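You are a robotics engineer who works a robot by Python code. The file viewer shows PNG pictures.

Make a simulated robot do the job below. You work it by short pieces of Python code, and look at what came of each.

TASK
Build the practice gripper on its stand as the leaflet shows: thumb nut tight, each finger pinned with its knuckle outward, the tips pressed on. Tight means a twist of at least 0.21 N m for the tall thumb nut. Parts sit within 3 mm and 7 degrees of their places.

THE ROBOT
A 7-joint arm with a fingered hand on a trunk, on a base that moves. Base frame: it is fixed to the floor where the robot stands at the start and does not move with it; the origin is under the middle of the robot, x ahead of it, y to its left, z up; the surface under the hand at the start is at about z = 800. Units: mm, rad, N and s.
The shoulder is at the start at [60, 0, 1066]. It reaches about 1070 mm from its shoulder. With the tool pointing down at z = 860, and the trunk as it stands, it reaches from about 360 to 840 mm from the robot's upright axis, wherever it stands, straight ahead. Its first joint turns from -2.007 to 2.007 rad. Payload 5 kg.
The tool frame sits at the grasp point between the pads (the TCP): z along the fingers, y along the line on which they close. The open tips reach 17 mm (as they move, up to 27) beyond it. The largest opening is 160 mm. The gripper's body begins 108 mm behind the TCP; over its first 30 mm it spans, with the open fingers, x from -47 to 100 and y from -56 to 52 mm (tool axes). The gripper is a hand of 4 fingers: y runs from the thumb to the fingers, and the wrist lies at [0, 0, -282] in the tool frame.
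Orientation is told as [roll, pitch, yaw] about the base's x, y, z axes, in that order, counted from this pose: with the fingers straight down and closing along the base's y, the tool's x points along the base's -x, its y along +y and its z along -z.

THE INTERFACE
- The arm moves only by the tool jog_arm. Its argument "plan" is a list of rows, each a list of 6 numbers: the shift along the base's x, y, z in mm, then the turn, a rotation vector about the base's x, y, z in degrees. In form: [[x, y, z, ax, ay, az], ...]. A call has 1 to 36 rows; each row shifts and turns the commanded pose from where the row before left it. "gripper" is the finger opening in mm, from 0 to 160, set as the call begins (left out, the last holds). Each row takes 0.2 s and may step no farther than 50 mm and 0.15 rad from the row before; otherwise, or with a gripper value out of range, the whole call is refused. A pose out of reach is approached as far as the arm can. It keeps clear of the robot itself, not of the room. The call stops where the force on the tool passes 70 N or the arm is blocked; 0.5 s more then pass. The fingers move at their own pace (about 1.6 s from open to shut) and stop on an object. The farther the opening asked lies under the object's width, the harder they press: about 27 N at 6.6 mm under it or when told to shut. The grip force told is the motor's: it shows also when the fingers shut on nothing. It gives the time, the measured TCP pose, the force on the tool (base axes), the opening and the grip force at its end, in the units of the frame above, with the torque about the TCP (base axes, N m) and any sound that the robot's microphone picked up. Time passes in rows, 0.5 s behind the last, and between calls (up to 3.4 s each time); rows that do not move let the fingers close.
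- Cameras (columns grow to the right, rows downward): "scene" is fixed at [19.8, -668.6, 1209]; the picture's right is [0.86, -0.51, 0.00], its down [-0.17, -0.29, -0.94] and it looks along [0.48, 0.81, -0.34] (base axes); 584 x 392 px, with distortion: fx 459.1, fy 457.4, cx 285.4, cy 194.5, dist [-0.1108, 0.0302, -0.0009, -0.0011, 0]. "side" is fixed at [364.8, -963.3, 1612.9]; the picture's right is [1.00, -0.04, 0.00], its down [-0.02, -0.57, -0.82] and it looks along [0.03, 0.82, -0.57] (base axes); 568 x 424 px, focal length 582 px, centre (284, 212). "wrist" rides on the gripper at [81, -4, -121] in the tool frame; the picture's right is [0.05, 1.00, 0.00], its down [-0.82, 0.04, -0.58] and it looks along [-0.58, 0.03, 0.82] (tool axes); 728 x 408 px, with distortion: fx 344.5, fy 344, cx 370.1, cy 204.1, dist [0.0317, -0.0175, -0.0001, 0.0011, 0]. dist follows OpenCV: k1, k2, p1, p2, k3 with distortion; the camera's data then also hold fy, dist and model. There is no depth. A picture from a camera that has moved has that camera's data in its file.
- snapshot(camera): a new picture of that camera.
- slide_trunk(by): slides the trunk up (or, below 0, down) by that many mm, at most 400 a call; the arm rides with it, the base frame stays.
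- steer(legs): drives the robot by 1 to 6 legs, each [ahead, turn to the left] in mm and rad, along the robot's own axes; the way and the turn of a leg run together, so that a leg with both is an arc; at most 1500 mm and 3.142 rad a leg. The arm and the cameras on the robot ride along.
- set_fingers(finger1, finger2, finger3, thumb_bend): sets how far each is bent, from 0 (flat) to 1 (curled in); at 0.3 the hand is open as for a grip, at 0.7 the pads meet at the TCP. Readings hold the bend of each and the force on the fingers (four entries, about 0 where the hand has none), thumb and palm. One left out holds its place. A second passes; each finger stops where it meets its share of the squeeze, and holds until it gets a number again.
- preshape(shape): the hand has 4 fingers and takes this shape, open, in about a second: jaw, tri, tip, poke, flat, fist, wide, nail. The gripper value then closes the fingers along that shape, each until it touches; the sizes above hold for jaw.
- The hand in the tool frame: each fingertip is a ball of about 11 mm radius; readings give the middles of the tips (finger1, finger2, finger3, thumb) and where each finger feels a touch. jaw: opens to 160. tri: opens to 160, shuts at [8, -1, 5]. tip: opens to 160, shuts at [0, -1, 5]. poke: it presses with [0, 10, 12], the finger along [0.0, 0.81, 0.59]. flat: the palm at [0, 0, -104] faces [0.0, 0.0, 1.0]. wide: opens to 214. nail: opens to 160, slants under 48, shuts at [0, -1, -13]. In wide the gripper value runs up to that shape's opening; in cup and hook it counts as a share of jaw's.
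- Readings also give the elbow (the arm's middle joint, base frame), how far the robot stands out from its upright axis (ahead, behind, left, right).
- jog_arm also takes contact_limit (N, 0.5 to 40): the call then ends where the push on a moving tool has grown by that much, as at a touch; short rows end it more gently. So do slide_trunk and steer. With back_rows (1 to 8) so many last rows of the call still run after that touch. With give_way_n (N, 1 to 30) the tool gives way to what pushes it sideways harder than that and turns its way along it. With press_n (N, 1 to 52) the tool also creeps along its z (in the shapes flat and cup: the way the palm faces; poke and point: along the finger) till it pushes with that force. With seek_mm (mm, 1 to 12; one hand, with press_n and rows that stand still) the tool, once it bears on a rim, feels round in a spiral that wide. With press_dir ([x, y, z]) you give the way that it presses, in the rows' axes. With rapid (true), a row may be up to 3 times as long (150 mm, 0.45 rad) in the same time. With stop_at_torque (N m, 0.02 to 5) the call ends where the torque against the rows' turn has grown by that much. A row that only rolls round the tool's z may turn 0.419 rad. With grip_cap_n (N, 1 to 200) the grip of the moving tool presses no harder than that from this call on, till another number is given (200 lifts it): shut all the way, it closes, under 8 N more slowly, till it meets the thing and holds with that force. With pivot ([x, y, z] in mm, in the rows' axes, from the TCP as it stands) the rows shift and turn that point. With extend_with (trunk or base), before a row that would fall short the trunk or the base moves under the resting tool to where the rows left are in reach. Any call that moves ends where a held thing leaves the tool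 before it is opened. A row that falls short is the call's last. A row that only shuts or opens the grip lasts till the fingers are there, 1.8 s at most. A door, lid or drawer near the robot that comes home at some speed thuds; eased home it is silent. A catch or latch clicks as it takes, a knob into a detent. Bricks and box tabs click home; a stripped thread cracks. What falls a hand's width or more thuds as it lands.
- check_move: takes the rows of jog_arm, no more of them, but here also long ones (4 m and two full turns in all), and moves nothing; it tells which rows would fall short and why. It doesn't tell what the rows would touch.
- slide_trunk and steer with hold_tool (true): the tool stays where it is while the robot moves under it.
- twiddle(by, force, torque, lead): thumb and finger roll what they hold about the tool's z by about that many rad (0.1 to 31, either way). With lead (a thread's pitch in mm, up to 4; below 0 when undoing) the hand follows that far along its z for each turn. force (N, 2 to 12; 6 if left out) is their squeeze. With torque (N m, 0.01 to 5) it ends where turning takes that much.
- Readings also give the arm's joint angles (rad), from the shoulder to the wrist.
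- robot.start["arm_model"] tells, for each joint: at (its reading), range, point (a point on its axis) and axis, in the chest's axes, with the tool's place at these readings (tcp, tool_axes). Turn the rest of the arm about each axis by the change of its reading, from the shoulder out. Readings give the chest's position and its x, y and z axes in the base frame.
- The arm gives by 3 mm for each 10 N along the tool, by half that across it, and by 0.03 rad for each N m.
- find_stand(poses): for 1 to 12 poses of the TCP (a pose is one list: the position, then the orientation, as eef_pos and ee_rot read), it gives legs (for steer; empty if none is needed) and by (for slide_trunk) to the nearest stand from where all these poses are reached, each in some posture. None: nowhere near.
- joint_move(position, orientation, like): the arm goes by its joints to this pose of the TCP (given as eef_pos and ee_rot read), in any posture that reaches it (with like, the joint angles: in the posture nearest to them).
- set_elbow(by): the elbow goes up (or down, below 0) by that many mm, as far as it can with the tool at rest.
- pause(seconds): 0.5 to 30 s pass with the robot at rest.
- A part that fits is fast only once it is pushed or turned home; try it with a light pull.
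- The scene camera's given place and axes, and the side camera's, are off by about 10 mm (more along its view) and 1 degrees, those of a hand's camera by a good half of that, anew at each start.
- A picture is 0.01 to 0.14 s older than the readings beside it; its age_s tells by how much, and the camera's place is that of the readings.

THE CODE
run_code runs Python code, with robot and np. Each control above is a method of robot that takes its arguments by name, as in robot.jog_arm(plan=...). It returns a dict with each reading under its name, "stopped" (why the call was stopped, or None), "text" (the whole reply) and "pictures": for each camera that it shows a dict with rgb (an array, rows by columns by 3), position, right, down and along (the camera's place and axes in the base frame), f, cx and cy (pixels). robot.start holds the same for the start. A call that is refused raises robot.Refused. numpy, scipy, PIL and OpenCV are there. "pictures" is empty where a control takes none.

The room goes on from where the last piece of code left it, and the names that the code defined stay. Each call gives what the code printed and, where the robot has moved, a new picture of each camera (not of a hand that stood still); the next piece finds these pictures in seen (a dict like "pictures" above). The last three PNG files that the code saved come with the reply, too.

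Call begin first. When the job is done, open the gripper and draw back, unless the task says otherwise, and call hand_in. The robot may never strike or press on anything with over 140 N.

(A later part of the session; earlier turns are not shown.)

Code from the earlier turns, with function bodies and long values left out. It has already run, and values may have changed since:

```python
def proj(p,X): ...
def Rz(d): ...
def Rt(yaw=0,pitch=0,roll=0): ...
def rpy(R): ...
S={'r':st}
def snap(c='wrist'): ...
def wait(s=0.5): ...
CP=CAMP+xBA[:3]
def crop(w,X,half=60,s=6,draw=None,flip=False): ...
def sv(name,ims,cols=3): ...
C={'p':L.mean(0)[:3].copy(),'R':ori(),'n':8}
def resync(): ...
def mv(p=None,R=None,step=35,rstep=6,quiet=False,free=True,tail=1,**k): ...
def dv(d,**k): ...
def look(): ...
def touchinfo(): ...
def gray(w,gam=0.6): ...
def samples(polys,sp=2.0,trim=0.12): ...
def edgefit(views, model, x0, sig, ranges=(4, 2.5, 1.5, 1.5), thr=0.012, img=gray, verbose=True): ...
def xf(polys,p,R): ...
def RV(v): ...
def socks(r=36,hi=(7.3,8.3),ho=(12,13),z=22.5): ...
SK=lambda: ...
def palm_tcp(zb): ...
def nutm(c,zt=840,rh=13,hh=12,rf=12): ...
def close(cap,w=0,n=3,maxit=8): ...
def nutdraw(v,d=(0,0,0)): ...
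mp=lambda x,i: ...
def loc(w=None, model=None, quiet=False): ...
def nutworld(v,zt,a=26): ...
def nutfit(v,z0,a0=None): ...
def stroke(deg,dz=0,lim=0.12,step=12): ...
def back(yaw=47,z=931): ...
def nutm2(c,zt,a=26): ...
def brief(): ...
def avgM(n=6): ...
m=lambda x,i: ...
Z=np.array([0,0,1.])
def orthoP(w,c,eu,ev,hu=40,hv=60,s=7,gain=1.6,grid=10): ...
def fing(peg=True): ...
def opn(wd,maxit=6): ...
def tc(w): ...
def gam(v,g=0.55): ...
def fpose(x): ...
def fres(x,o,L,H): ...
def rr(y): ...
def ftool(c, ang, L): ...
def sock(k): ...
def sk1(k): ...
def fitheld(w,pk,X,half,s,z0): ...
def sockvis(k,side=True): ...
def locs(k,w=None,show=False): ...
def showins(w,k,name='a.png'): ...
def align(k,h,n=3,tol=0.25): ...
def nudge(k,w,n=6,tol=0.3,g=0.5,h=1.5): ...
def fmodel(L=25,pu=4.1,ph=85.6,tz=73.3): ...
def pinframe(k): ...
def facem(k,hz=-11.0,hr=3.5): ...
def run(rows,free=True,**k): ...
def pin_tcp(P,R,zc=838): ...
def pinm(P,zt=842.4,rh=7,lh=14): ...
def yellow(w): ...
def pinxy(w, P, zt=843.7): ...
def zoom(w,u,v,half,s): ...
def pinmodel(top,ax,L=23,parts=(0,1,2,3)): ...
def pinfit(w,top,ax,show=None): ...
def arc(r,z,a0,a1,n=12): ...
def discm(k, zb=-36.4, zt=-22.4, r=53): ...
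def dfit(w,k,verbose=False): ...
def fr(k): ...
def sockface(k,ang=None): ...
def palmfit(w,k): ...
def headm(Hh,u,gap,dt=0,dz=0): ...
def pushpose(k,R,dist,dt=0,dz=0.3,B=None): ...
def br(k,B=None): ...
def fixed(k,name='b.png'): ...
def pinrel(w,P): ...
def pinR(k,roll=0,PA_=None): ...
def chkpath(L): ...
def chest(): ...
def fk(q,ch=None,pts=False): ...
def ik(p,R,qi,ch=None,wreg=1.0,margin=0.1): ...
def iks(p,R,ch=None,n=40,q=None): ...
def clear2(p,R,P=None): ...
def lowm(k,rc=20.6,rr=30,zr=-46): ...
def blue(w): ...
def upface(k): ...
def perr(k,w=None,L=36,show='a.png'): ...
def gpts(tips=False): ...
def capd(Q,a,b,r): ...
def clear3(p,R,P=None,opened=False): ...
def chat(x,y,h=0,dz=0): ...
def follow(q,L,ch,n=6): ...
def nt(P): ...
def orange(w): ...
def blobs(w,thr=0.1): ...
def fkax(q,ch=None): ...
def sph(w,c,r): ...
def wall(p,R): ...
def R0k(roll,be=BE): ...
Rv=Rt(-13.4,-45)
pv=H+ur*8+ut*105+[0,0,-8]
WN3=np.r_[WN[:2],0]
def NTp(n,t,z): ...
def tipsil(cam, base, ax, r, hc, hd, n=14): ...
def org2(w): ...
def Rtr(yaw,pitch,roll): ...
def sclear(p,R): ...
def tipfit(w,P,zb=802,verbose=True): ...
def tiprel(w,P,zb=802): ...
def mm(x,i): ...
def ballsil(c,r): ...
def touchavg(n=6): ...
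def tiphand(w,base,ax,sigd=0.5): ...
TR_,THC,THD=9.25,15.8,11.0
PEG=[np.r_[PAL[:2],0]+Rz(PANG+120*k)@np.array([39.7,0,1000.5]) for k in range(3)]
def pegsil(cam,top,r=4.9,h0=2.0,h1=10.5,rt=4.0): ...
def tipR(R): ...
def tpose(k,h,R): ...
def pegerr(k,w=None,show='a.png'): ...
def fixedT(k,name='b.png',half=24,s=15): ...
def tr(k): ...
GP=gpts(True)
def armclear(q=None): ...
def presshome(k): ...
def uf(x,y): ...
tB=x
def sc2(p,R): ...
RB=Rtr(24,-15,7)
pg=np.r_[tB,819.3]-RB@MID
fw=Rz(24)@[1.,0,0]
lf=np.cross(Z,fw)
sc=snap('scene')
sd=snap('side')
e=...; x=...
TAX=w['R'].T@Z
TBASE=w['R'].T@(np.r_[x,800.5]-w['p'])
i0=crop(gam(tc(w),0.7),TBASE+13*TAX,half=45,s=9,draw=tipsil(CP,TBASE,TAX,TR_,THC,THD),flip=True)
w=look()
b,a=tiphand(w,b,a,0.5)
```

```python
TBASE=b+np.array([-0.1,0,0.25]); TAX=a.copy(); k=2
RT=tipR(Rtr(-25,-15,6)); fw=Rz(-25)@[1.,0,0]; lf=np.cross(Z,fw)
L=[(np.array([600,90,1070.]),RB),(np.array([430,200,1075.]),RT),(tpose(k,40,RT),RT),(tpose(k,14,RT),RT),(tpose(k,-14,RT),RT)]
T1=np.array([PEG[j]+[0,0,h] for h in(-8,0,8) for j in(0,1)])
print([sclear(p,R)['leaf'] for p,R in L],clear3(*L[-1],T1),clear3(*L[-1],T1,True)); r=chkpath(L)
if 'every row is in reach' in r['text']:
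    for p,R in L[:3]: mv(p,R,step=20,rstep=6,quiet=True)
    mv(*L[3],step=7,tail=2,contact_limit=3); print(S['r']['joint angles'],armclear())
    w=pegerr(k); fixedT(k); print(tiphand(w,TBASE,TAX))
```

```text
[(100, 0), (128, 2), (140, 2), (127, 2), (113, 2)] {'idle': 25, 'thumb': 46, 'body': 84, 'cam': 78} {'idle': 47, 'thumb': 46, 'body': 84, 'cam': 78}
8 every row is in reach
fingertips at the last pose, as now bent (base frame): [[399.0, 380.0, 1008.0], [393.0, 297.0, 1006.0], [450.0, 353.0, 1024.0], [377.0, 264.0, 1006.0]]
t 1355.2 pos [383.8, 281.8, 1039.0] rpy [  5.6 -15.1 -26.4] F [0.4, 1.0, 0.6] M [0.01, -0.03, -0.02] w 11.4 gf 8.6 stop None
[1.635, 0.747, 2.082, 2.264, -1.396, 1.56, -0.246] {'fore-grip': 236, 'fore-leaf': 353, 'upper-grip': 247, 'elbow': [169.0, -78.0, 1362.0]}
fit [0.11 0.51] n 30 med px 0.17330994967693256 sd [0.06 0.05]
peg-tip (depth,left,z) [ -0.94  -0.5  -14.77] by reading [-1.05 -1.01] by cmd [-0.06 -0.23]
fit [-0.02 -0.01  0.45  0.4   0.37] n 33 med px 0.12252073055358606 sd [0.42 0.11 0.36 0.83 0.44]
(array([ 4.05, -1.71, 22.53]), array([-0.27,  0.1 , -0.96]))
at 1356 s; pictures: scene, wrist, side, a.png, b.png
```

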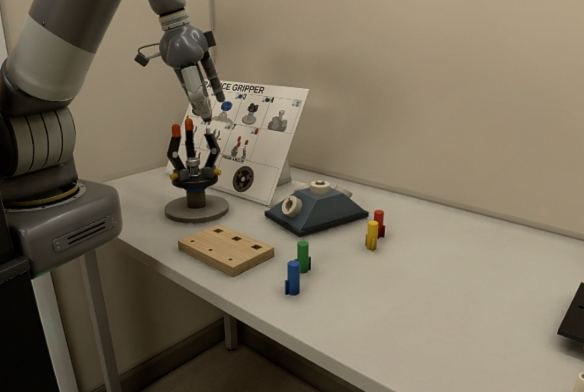

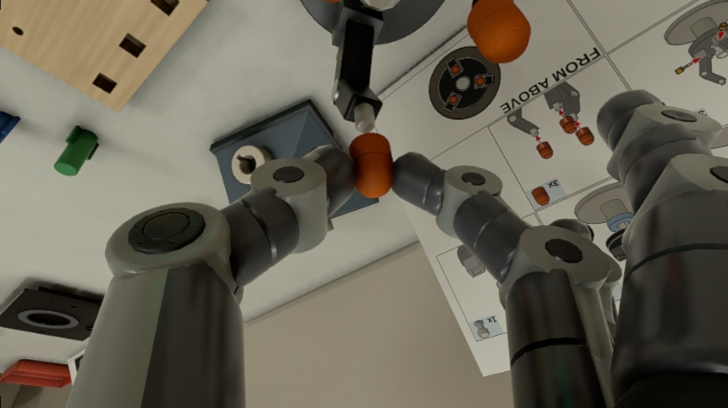

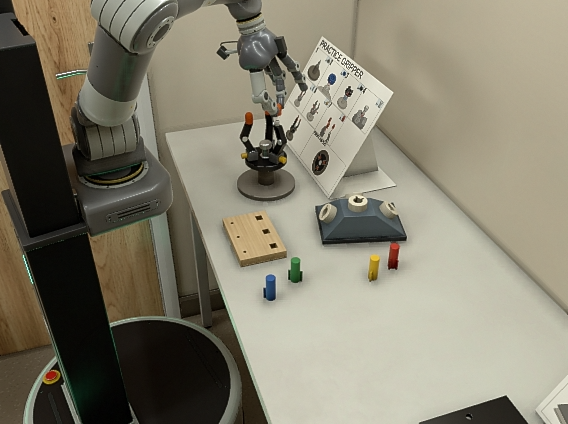

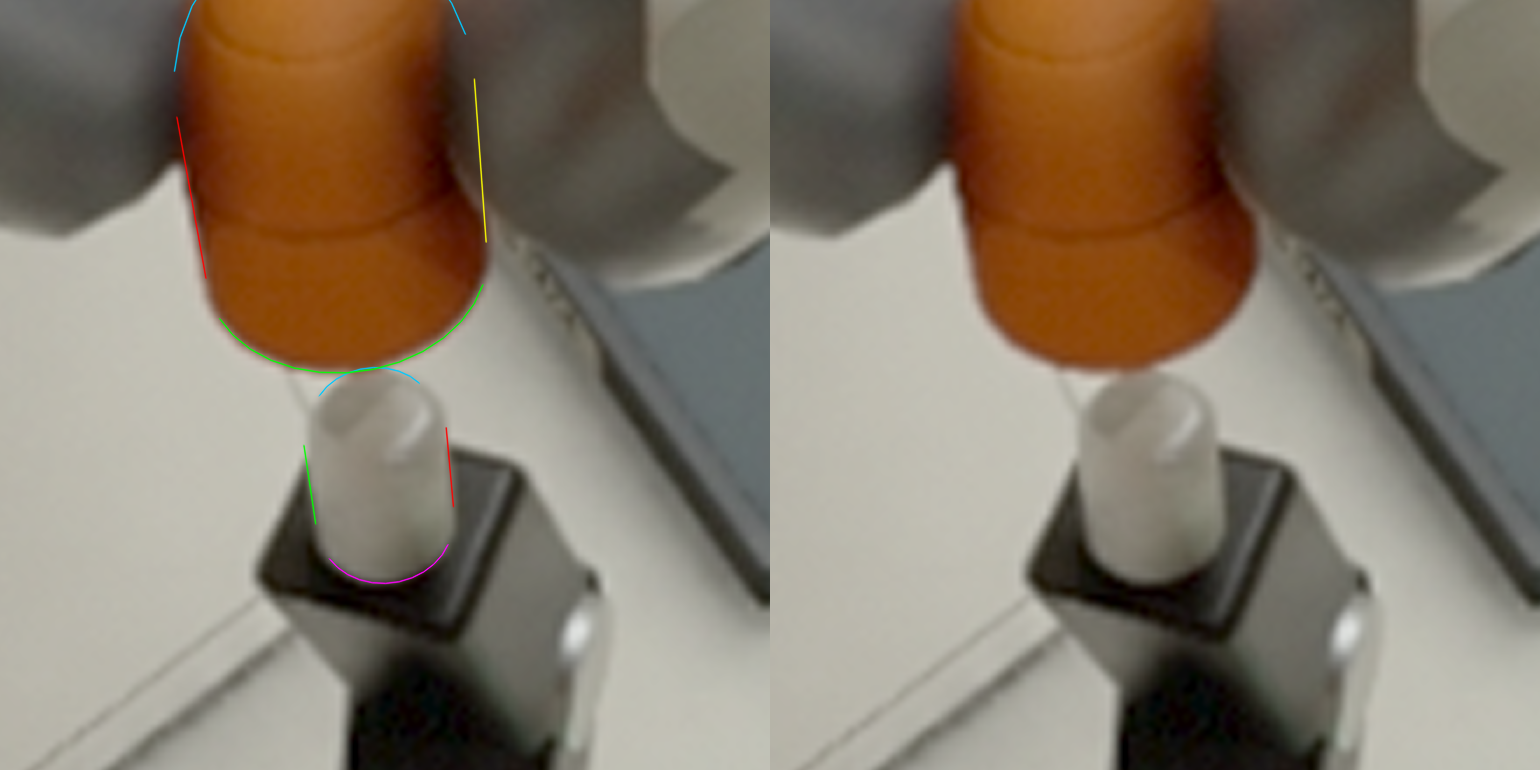

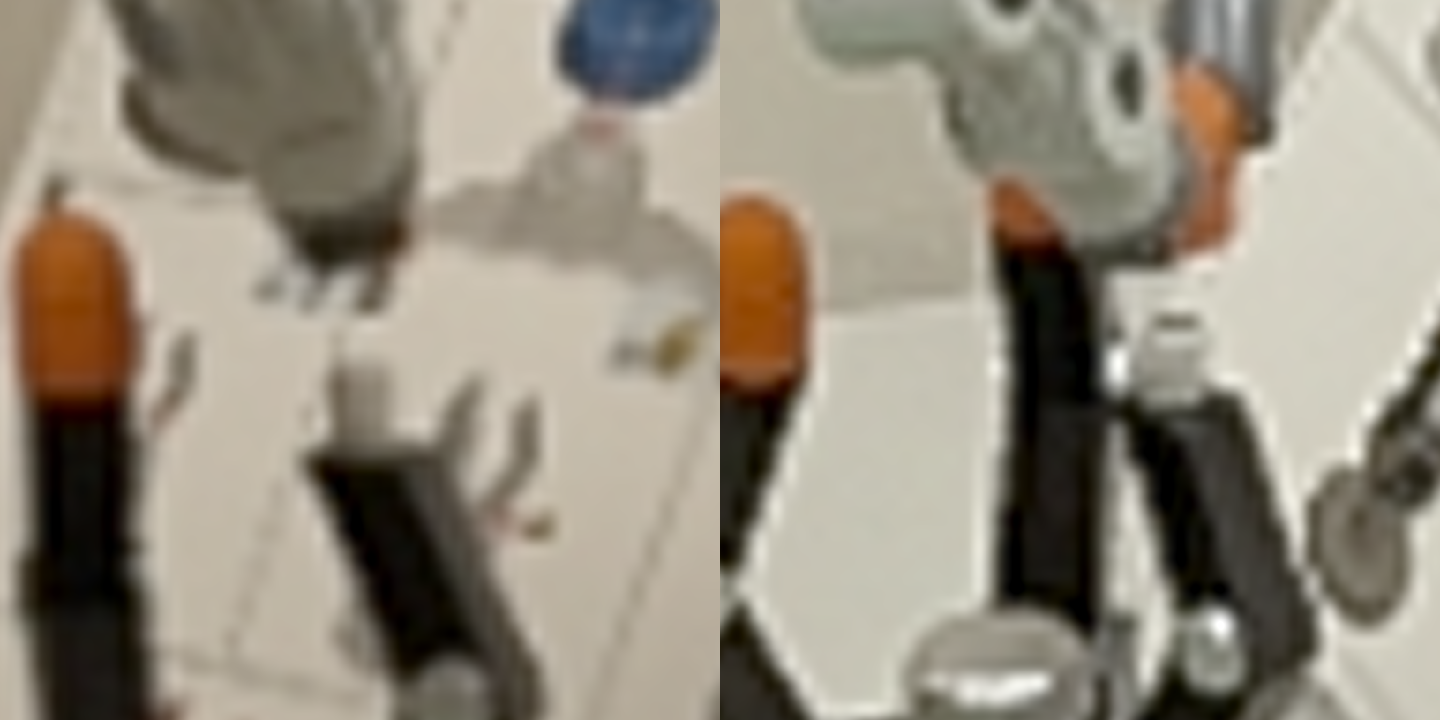

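```python
dv(-0.3*lf-0.2*fw-9*Z,step=3,tail=2,quiet=True); tr(k)
w=pegerr(k,show='c.png'); e=w['e']
dv(0.5*(e@lf)*lf+0.4*(e@fw+0.6)*fw-1.5*Z,tail=1,quiet=True); tr(k)
for i in range(4):
    r=run([[0,0,-1,0,0,0]]*4,contact_limit=2.5,free=False); tr(k)
    if r['stopped'] or r['force'][2]>3: break
w=pegerr(k); fixedT(k);
```

```text
base-peg (f,l,z) [1.1 0.1 5.3] F [-0.6 -0.6  0.3]  8.2 8.1 11.4
fit [ 0.37 -0.43] n 21 med px 0.15813218218523542 sd [0.07 0.05]
peg-tip (depth,left,z) [-0.82  0.35 -5.71] by reading [-1.19  0.78] by cmd [-0.03  0.05]
base-peg (f,l,z) [ 1.  -0.2  3.9] F [-0.2  0.9 -0.6]  8.2 8.1 11.4
base-peg (f,l,z) [-0.6 -0.4  0.8] F [1.  0.4 0.4]  8.3 8.1 11.4
base-peg (f,l,z) [ 0.9  0.7 -3.1] F [-0.7  0.7  0.6]  8.5 8.3 11.4
base-peg (f,l,z) [-0.4  0.7 -7.5] F [1.3 0.1 0.7] stopped in row 4: th 8.5 8.4 11.4
fit [-0.81  0.38] n 11 med px 0.3889551635543574 sd [0.1  0.09]
peg-tip (depth,left,z) [-0.31 -0.33  6.81] by reading [ 0.5  -0.71] by cmd [ 0.3  -0.74]
at 1362 s; pictures: scene, wrist, side, c.png, a.png, b.png
```

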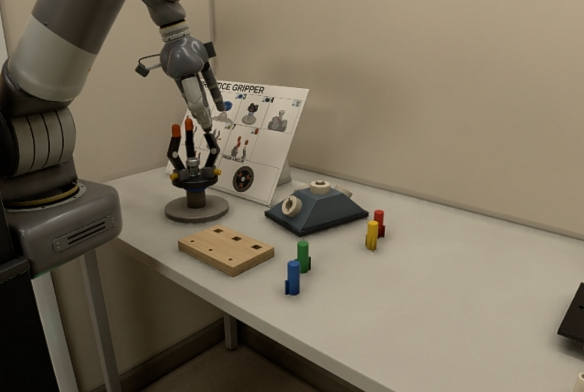

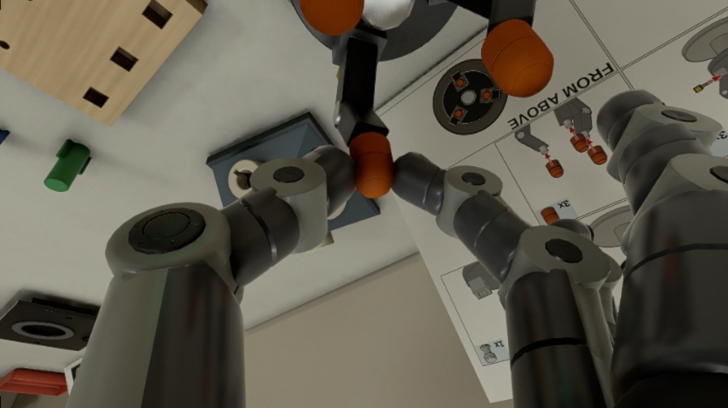

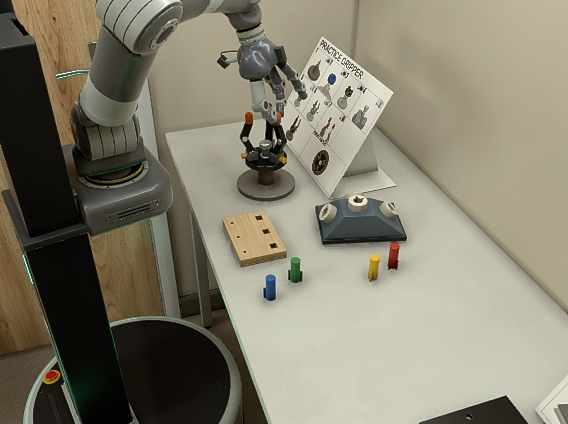

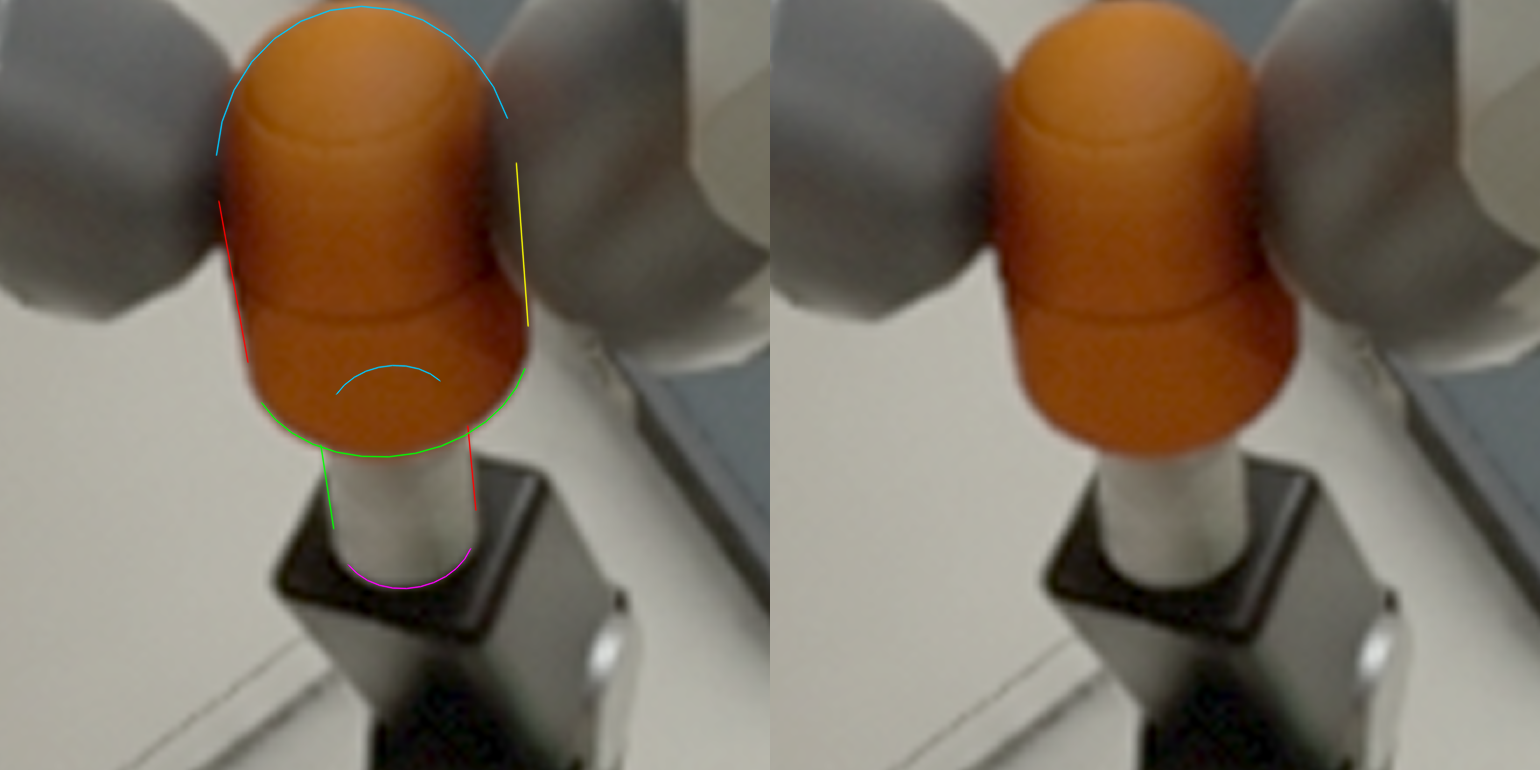

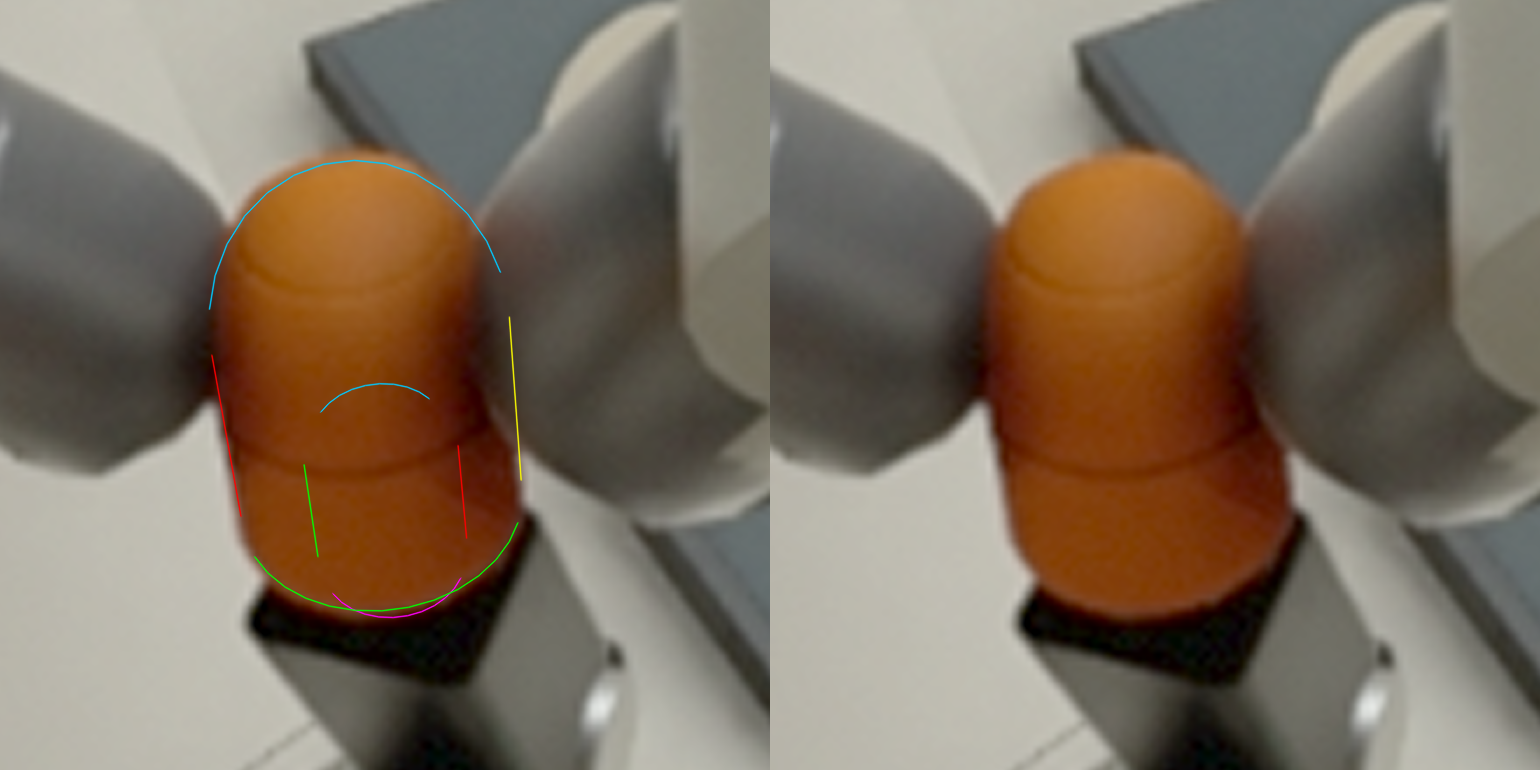

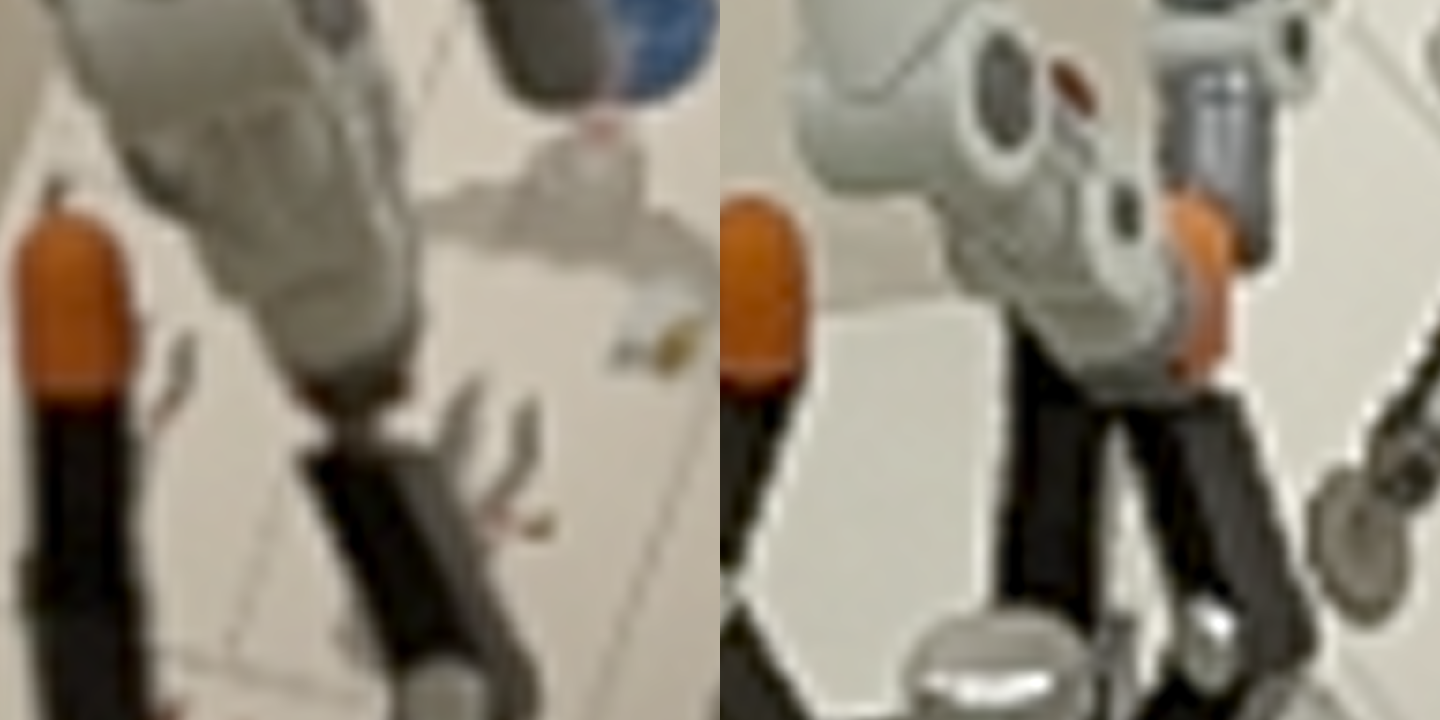

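```python
ok=presshome(2)
print(ok)
```

```text
t 1363.1 pos [383.0, 281.5, 1016.6] rpy [  5.6 -15.1 -26.4] F [-0.7, 0.4, -0.2] M [0.04, -0.01, -0.02] w 12.1 gf 13.8 stop None
['mean force: [0.13, -0.06, 0.41]', 'width: 12.1', 'finger_force: 13.8', 'finger forces: [0.1, 13.1, 0.1, 0.0, 12.7, 0.0]', 'fingertips: [[30.1, 94.9, 4.4], [-0.1, 16.7, 6.5], [-30.1, 93.9, 5.3], [0.2, -18.4, 3.6]]', 'touch: [-, [0.8, 9.3, 6.6], -, [-0.6, -8.4, 5.5]]']
base-peg (f,l,z) [-0.4  0.9 -8. ] F [ 0.1 -0.4  3.1]  13.5 13.4 12.1
base-peg (f,l,z) [-0.8  2.2 -8.9] F [-0.3 -0.4  5.5]  13.8 13.6 12.2
base-peg (f,l,z) [ 0.6  1.4 -9.7] F [-0.1  0.2  7.9]  14.3 14.3 12.2
base-peg (f,l,z) [ -1.    2.3 -10.9] F [-1.  -0.8  9.6]  14.9 14.7 12.3
base-peg (f,l,z) [ -0.7   0.4 -12.9] F [-0.1 -0.   7.1]  14.7 14.3 12.3
NOTE ['heard: snap']
base-peg (f,l,z) [ -0.2   1.  -14.2] F [-0.1 -0.   8.8]  15.7 15.4 12.4
base-peg (f,l,z) [  0.3   0.9 -14.5] F [-0.4  0.1 12. ]  16.3 15.9 12.5
base-peg (f,l,z) [ -1.    1.8 -14.1] F [-0.7  0.4 12.6]  17.1 16.9 12.8
snapped True
base-peg (f,l,z) [ -0.8   1.7 -14. ] F [-0.6 -0.3 11.9]  16.8 16.6 12.8
base-peg (f,l,z) [ -0.3   1.6 -13.8] F [ 0.2 -0.4  9.5]  16.4 16.1 12.7
base-peg (f,l,z) [ -0.1   0.4 -14.4] F [-0.1 -0.6  6.5]  15.8 15.2 12.5
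base-peg (f,l,z) [ -0.5   0.4 -14.2] F [-0.2 -0.1  3.5]  15.2 14.4 12.4
base-peg (f,l,z) [ -0.4   0.6 -13.6] F [ 0.1 -0.6  1.1]  14.3 13.5 12.3
base-peg (f,l,z) [  0.4   2.2 -13.5] F [-0.3  0.9  0. ]  13.9 13.7 12.3
base-peg (f,l,z) [  0.4   2.1 -13.4] F [ 0.1  0.8 -0.3]  14.0 13.7 12.2
base-peg (f,l,z) [  0.4   2.1 -13.4] F [-0.5  0.2 -0.1]  14.2 13.6 12.2
base-peg (f,l,z) [  0.5  -0.1 -11.8] F [-0.3  0.1 -1. ]  13.6 13.0 12.2
base-peg (f,l,z) [  0.7   0.1 -11.5] F [-1.3  0.8 -3.3]  13.2 12.7 11.9
pull [0.04, 0.2, -2.75]
base-peg (f,l,z) [  0.9   0.3 -11.9] F [-0.2 -0.2 -0.7]  13.7 13.4 12.3
t 1377.3 pos [383.8, 280.4, 1012.7] rpy [  5.6 -15.1 -26.4] F [0.9, -0.8, 0.4] M [0.0, 0.04, 0.01] w 34.4 gf 0.1 stop None
['mean force: [-0.06, 0.02, -0.26]', 'width: 34.4', 'finger_force: 0.1', 'finger forces: [0.0, 0.0, 0.1, 0.1, 0.0, 0.0]', 'fingertips: [[29.7, 124.5, -15.2], [0.4, 29.3, 6.8], [-30.1, 125.0, -14.1], [0.3, -31.4, 3.3]]']
t 1378.9 pos [382.9, 281.3, 1051.4] rpy [  5.6 -15.1 -26.4] F [-0.4, -0.5, 0.5] M [0.0, 0.0, -0.03] w 34.4 gf 0.1 stop None
True
at 1379 s; pictures: scene, wrist, side, c.png, a.png, b.png
```

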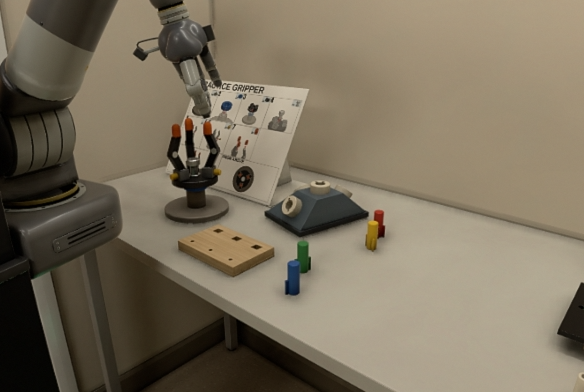

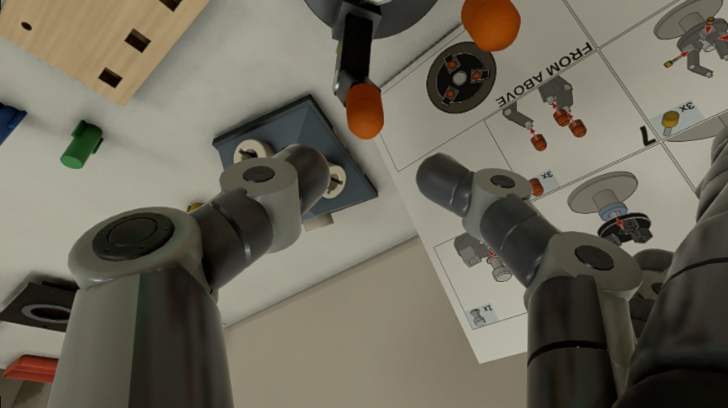

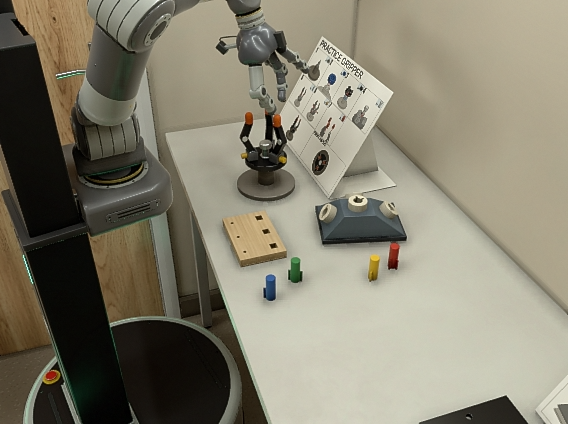

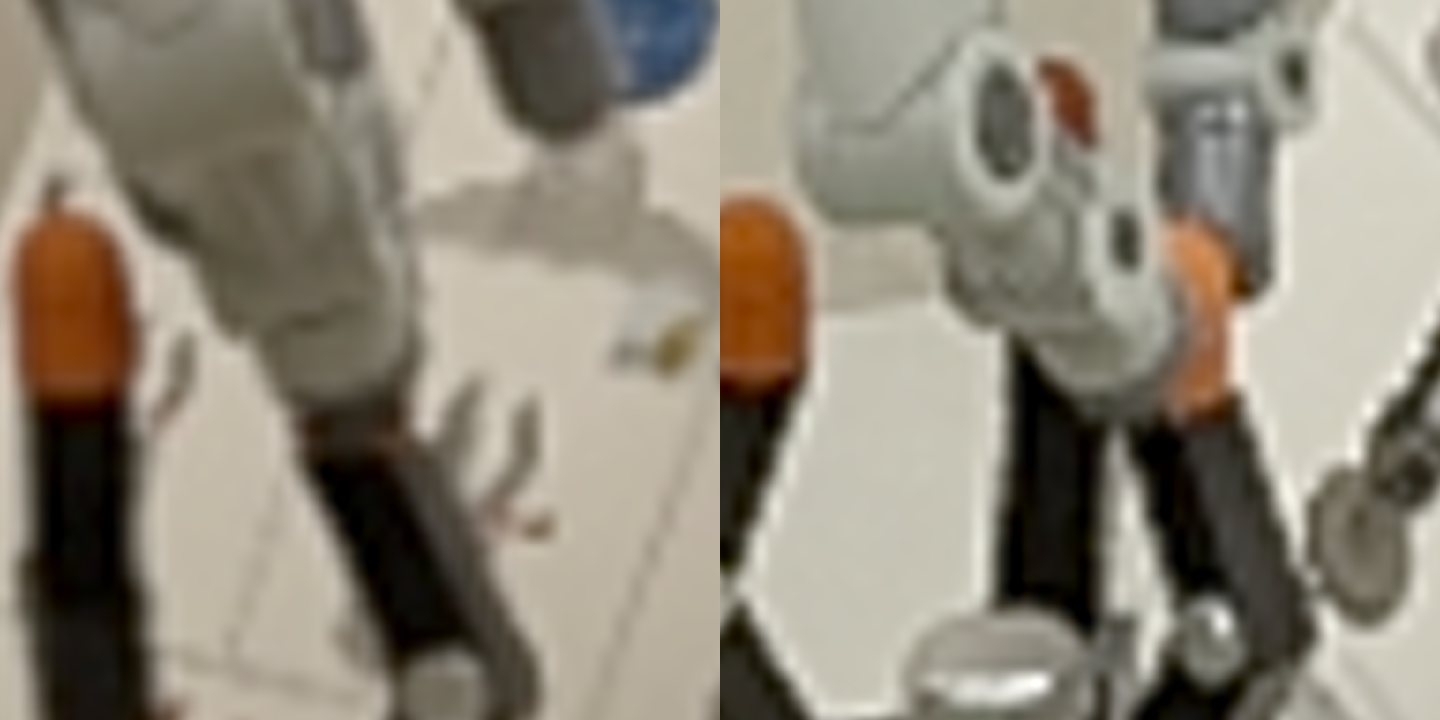

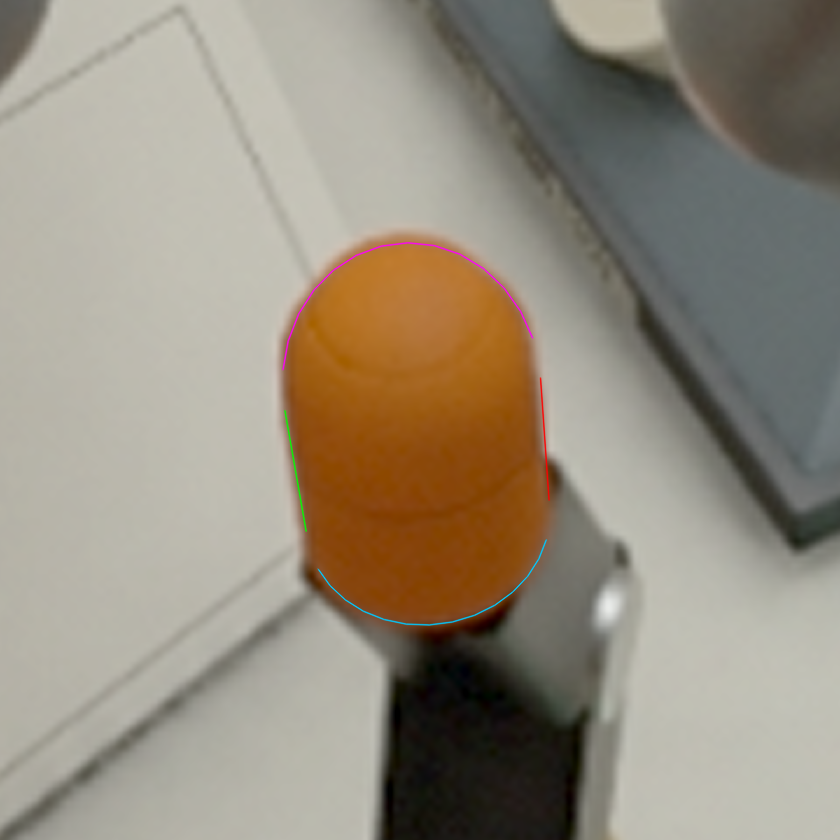

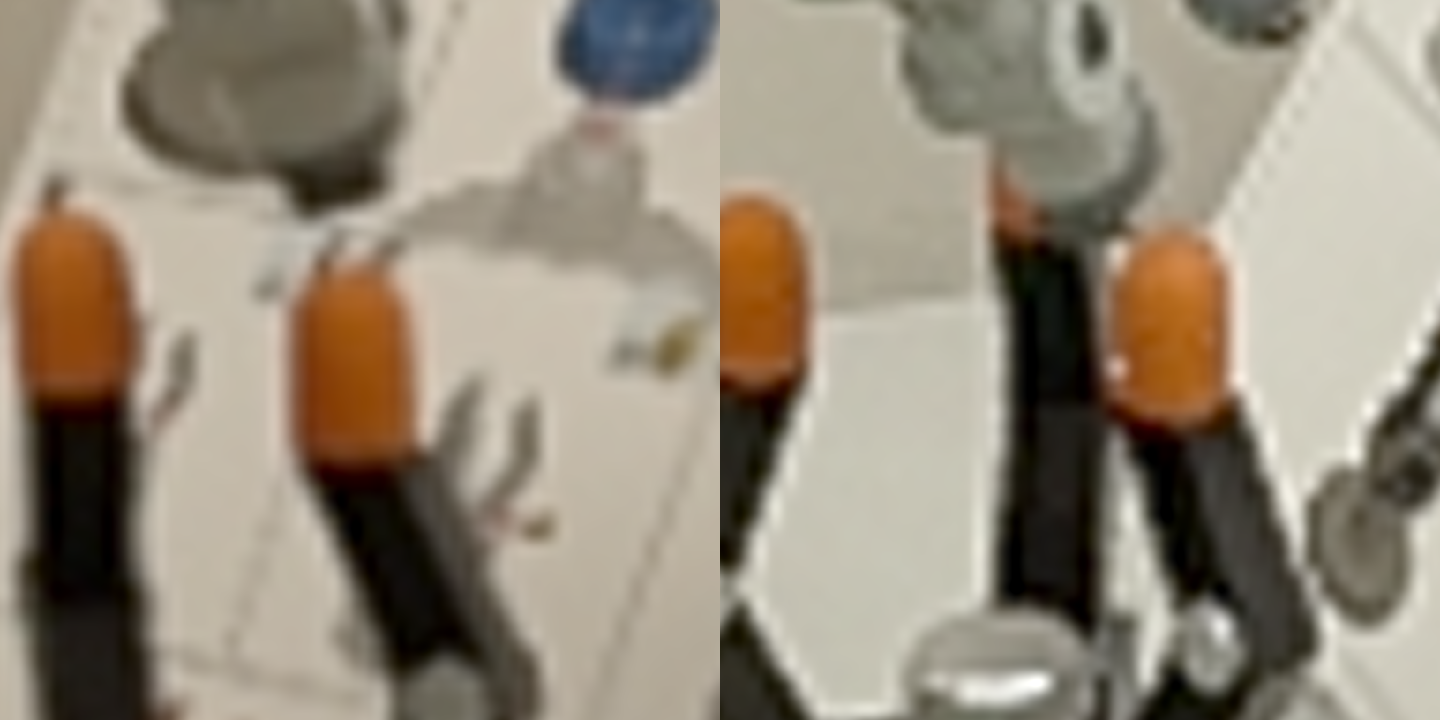

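```python
print(C)
R_=C['R'] if 'R' in C else None
p1=np.array([383,281,1110.])
print(clear3(p1,R_,GP,True), wall(p1,R_))
chkpath([(p1,R_)])
mv(p1)
wait(0.5)
fixed(1,'a.png'); fixed(2,'b.png')
ws=[snap('scene'),snap('side')]
ims=[]
for w in ws:
    w=w['pictures'][list(w['pictures'])[0]] if 'pictures' in w else w
    u,v=np.round(proj(w,np.array([356.4,307.5,925.]))).ravel()[:2]
    ims.append(zoom(gam(w,0.7),u,v,60,6))
sv('c.png',ims,2)
```

```text
{'p': array([ 383.35,  280.85, 1051.05]), 'R': array([[-0.86,  0.42,  0.28],
       [ 0.43,  0.9 , -0.03],
       [-0.26,  0.09, -0.96]]), 'n': 2}
{'idle': 115, 'thumb': 91, 'body': 178, 'cam': 167} 308
1 every row is in reach
fingertips at the last pose, as now bent (base frame): [[406.0, 408.0, 1128.0], [397.0, 308.0, 1106.0], [457.0, 382.0, 1144.0], [371.0, 254.0, 1103.0]]
t 1380.4 pos [380.9, 280.0, 1111.8] rpy [  5.6 -15.1 -26.4] F [-1.2, 0.0, 0.3] M [-0.03, 0.0, 0.02] w 34.6 gf 0.1 stop None
at 1381 s; pictures: scene, wrist, side, a.png, b.png, c.png
```

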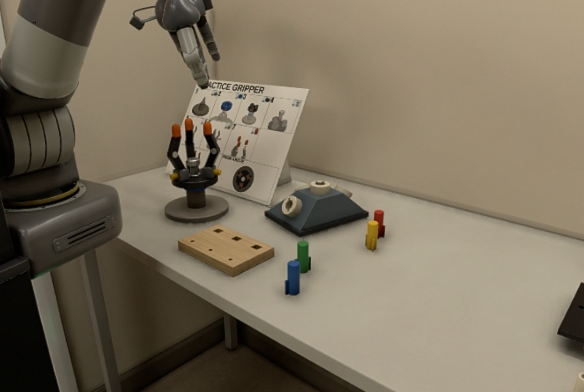

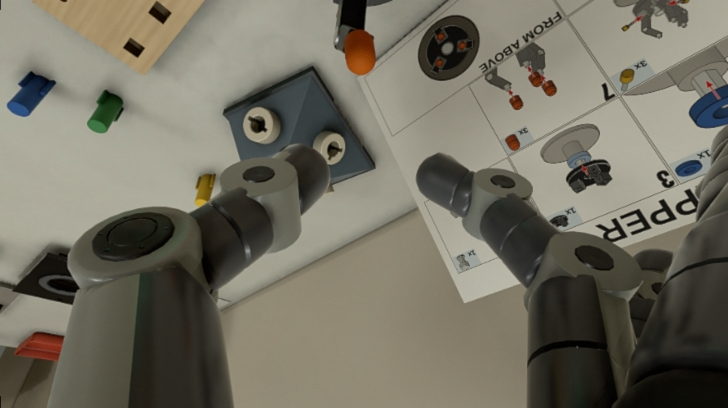

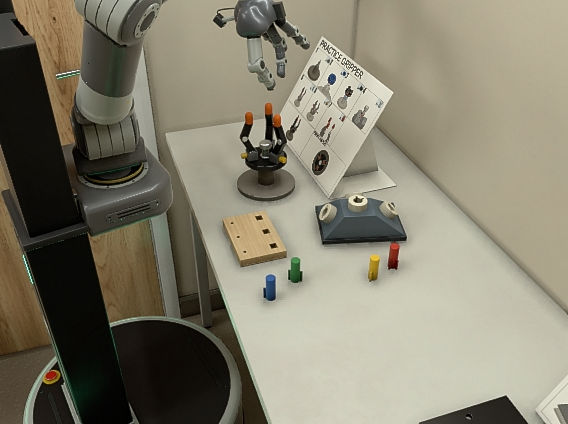

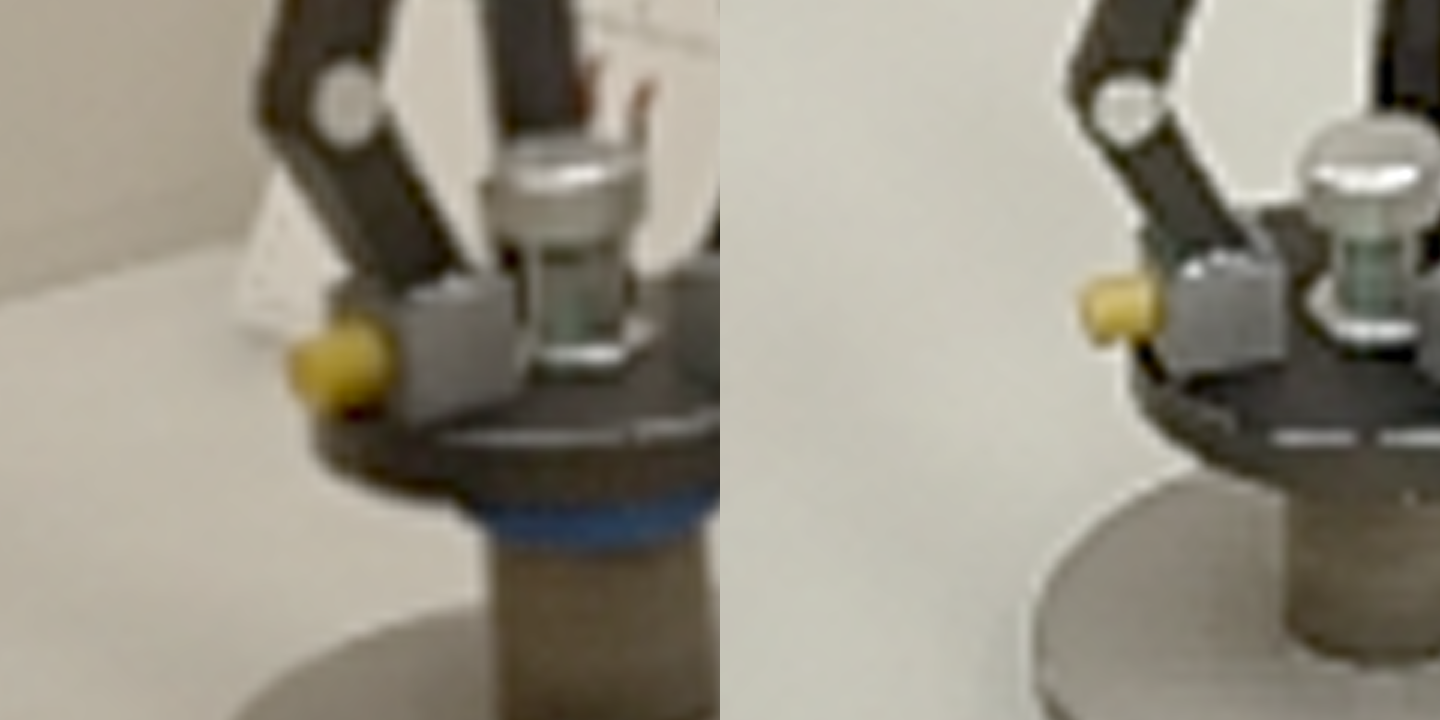

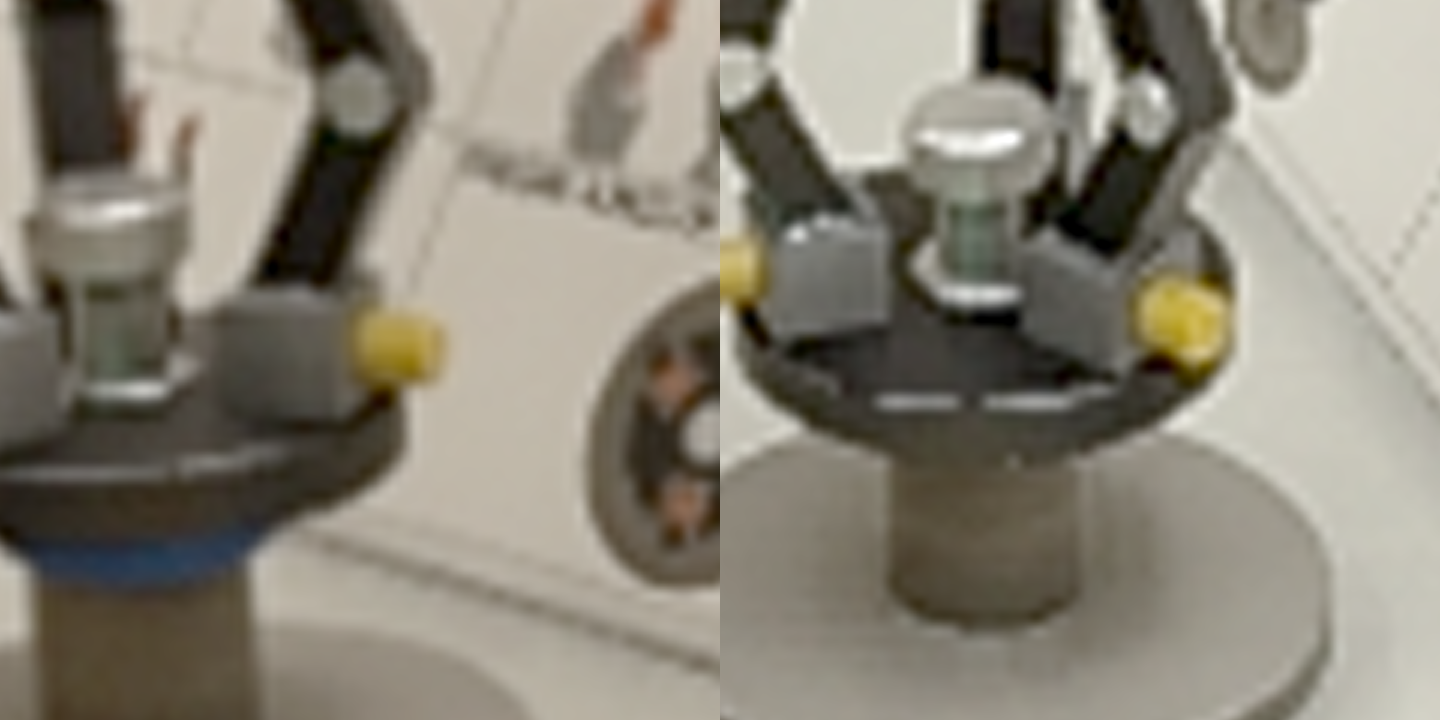

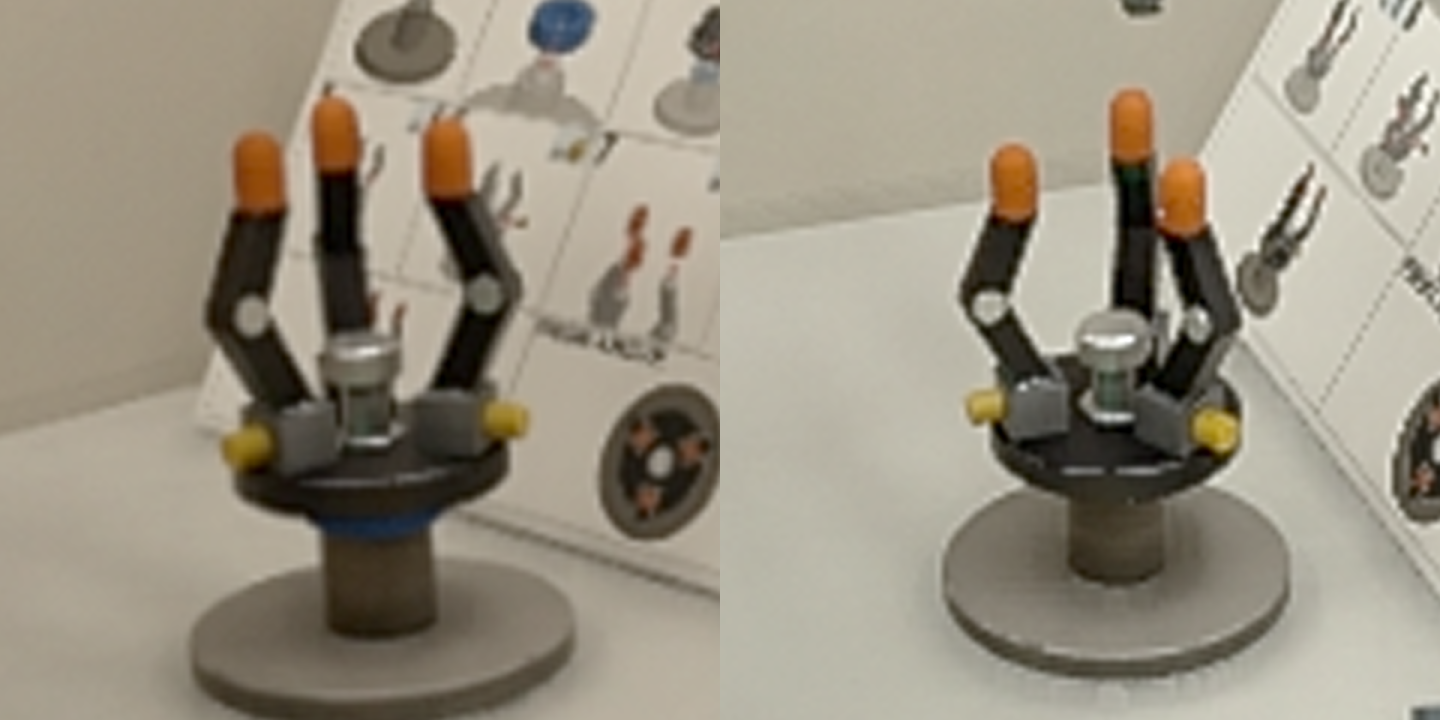

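```python
print(pv, rpy(Rv) if callable(rpy) else Rv)
print(S.keys())
for p_,R_ in [(np.array([350,345,1085.]),Rt(-15,8)),(np.array([340,350,1075.]),Rt(-10,5)),(np.array([360,330,1085.]),Rt(-20,15))]:
    cam=p_+R_@np.array([81,-4,-121.])
    X=np.array([368.5,358,902.])
    d=R_.T@(X-cam)
    rt=np.array([0.05,1,0]);dn=np.array([-.82,.04,-.58]);al=np.array([-.58,.03,.82])
    print(p_,cam.round(),'px',370+344*d@rt/(d@al),204+344*d@dn/(d@al),np.linalg.norm(d).round(),clear3(p_,R_,GP,True),wall(p_,R_))
    chkpath([(p_,R_)])
print(S['text'] if 'text' in S else S)
```

```text
[267.32 386.65 893.7 ] [-0.   -0.79 -0.23]
dict_keys(['r'])
[ 350.  345. 1085.] [ 288.  358. 1216.] px 386.6129174375705 123.47352056443361 324.0 {'idle': 122, 'thumb': 67, 'body': 165, 'cam': 176} 288
2 every row is in reach
fingertips at the last pose, as now bent (base frame): [[357.0, 474.0, 1103.0], [357.0, 375.0, 1077.0], [414.0, 459.0, 1095.0], [342.0, 317.0, 1080.0]]
[ 340.  350. 1075.] [ 270.  358. 1203.] px 381.85706333219633 129.11949518439008 316.0 {'idle': 121, 'thumb': 56, 'body': 158, 'cam': 165} 271
2 every row is in reach
fingertips at the last pose, as now bent (base frame): [[334.0, 479.0, 1092.0], [345.0, 380.0, 1067.0], [393.0, 469.0, 1086.0], [335.0, 321.0, 1070.0]]
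[ 360.  330. 1085.] [ 315.  342. 1223.] px 398.9779018089474 131.10164545119767 326.0 {'idle': 112, 'thumb': 67, 'body': 158, 'cam': 177} 328
2 every row is in reach
fingertips at the last pose, as now bent (base frame): [[380.0, 457.0, 1106.0], [369.0, 359.0, 1077.0], [434.0, 437.0, 1091.0], [349.0, 303.0, 1080.0]]
{'r': {'stopped': None, 'text': 'clock: 1380.9\neef_pos: [380.9, 280.0, 1111.7]\nee_rot: [0.098, -0.264, -0.461]\nforce: [-0.4, 0.0, -0.9]\nmean force: [-0.29, -0.14, -0.19]\nmoment: [-0.04, -0.01, 0.02]\nwidth: 34.6\nfinger_force: 0.0\nshape: tip\nbend: [0.01, 0.61, 0.02, 0.61]\nfinger forces: [0.1, 0.1, 0.1, 0.1, 0.0, 0.0]\nfingertips: [[29.7, 124.5, -15.2], [0.4, 29.3, 6.8], [-30.1, 125.0, -14.1], [0.3, -31.4, 3.3]]\njoint angles: [1.7, 0.709, 2.217, 2.126, -1.353, 1.726, -0.412]\nelbow: [145.1, -70.5, 1374.9]\ntrunk travel left (down, up): [-674.0, 316.0]\nrobot x, y, heading: [-23.6, 100.8, 0.519]\nstands out: [574.0, 302.0, 345.0, 345.0]\nchest position: [-24.5, 101.1, 1066.1]\nchest axes: [[0.8679, 0.4967, 0.0], [-0.4967, 0.8679, 0.0], [0.0, 0.0, 1.0]]', 'clock': 1380.9, 'eef_pos': [380.9, 280.0, 1111.7], 'ee_rot': [0.098, -0.264, -0.461], 'force': [-0.4, 0.0, -0.9], 'mean force': [-0.29, -0.14, -0.19], 'moment': [-0.04, -0.01, 0.02], 'width': 34.6, 'finger_force': 0.0, 'shape': 'tip', 'bend': [0.01, 0.61, 0.02, 0.61], 'finger forces': [0.1, 0.1, 0.1, 0.1, 0.0, 0.0], 'fingertips': [[29.7, 124.5, -15.2], [0.4, 29.3, 6.8], [-30.1, 125.0, -14.1], [0.3, -31.4, 3.3]], 'joint angles': [1.7, 0.709, 2.217, 2.126, -1.353, 1.726, -0.412], 'elbow': [145.1, -70.5, 1374.9], 'trunk travel left (down, up)': [-674.0, 316.0], 'robot x, y, heading': [-23.6, 100.8, 0.519], 'stands out': [574.0, 302.0, 345.0, 345.0], 'chest position': [-24.5, 101.1, 1066.1], 'chest axes':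 [[0.8679, 0.4967, 0.0], [-0.4967, 0.8679, 0.0], [0.0, 0.0, 1.0]], 'pictures': {}}}
at 1381 s; pictures: scene, wrist, side
```

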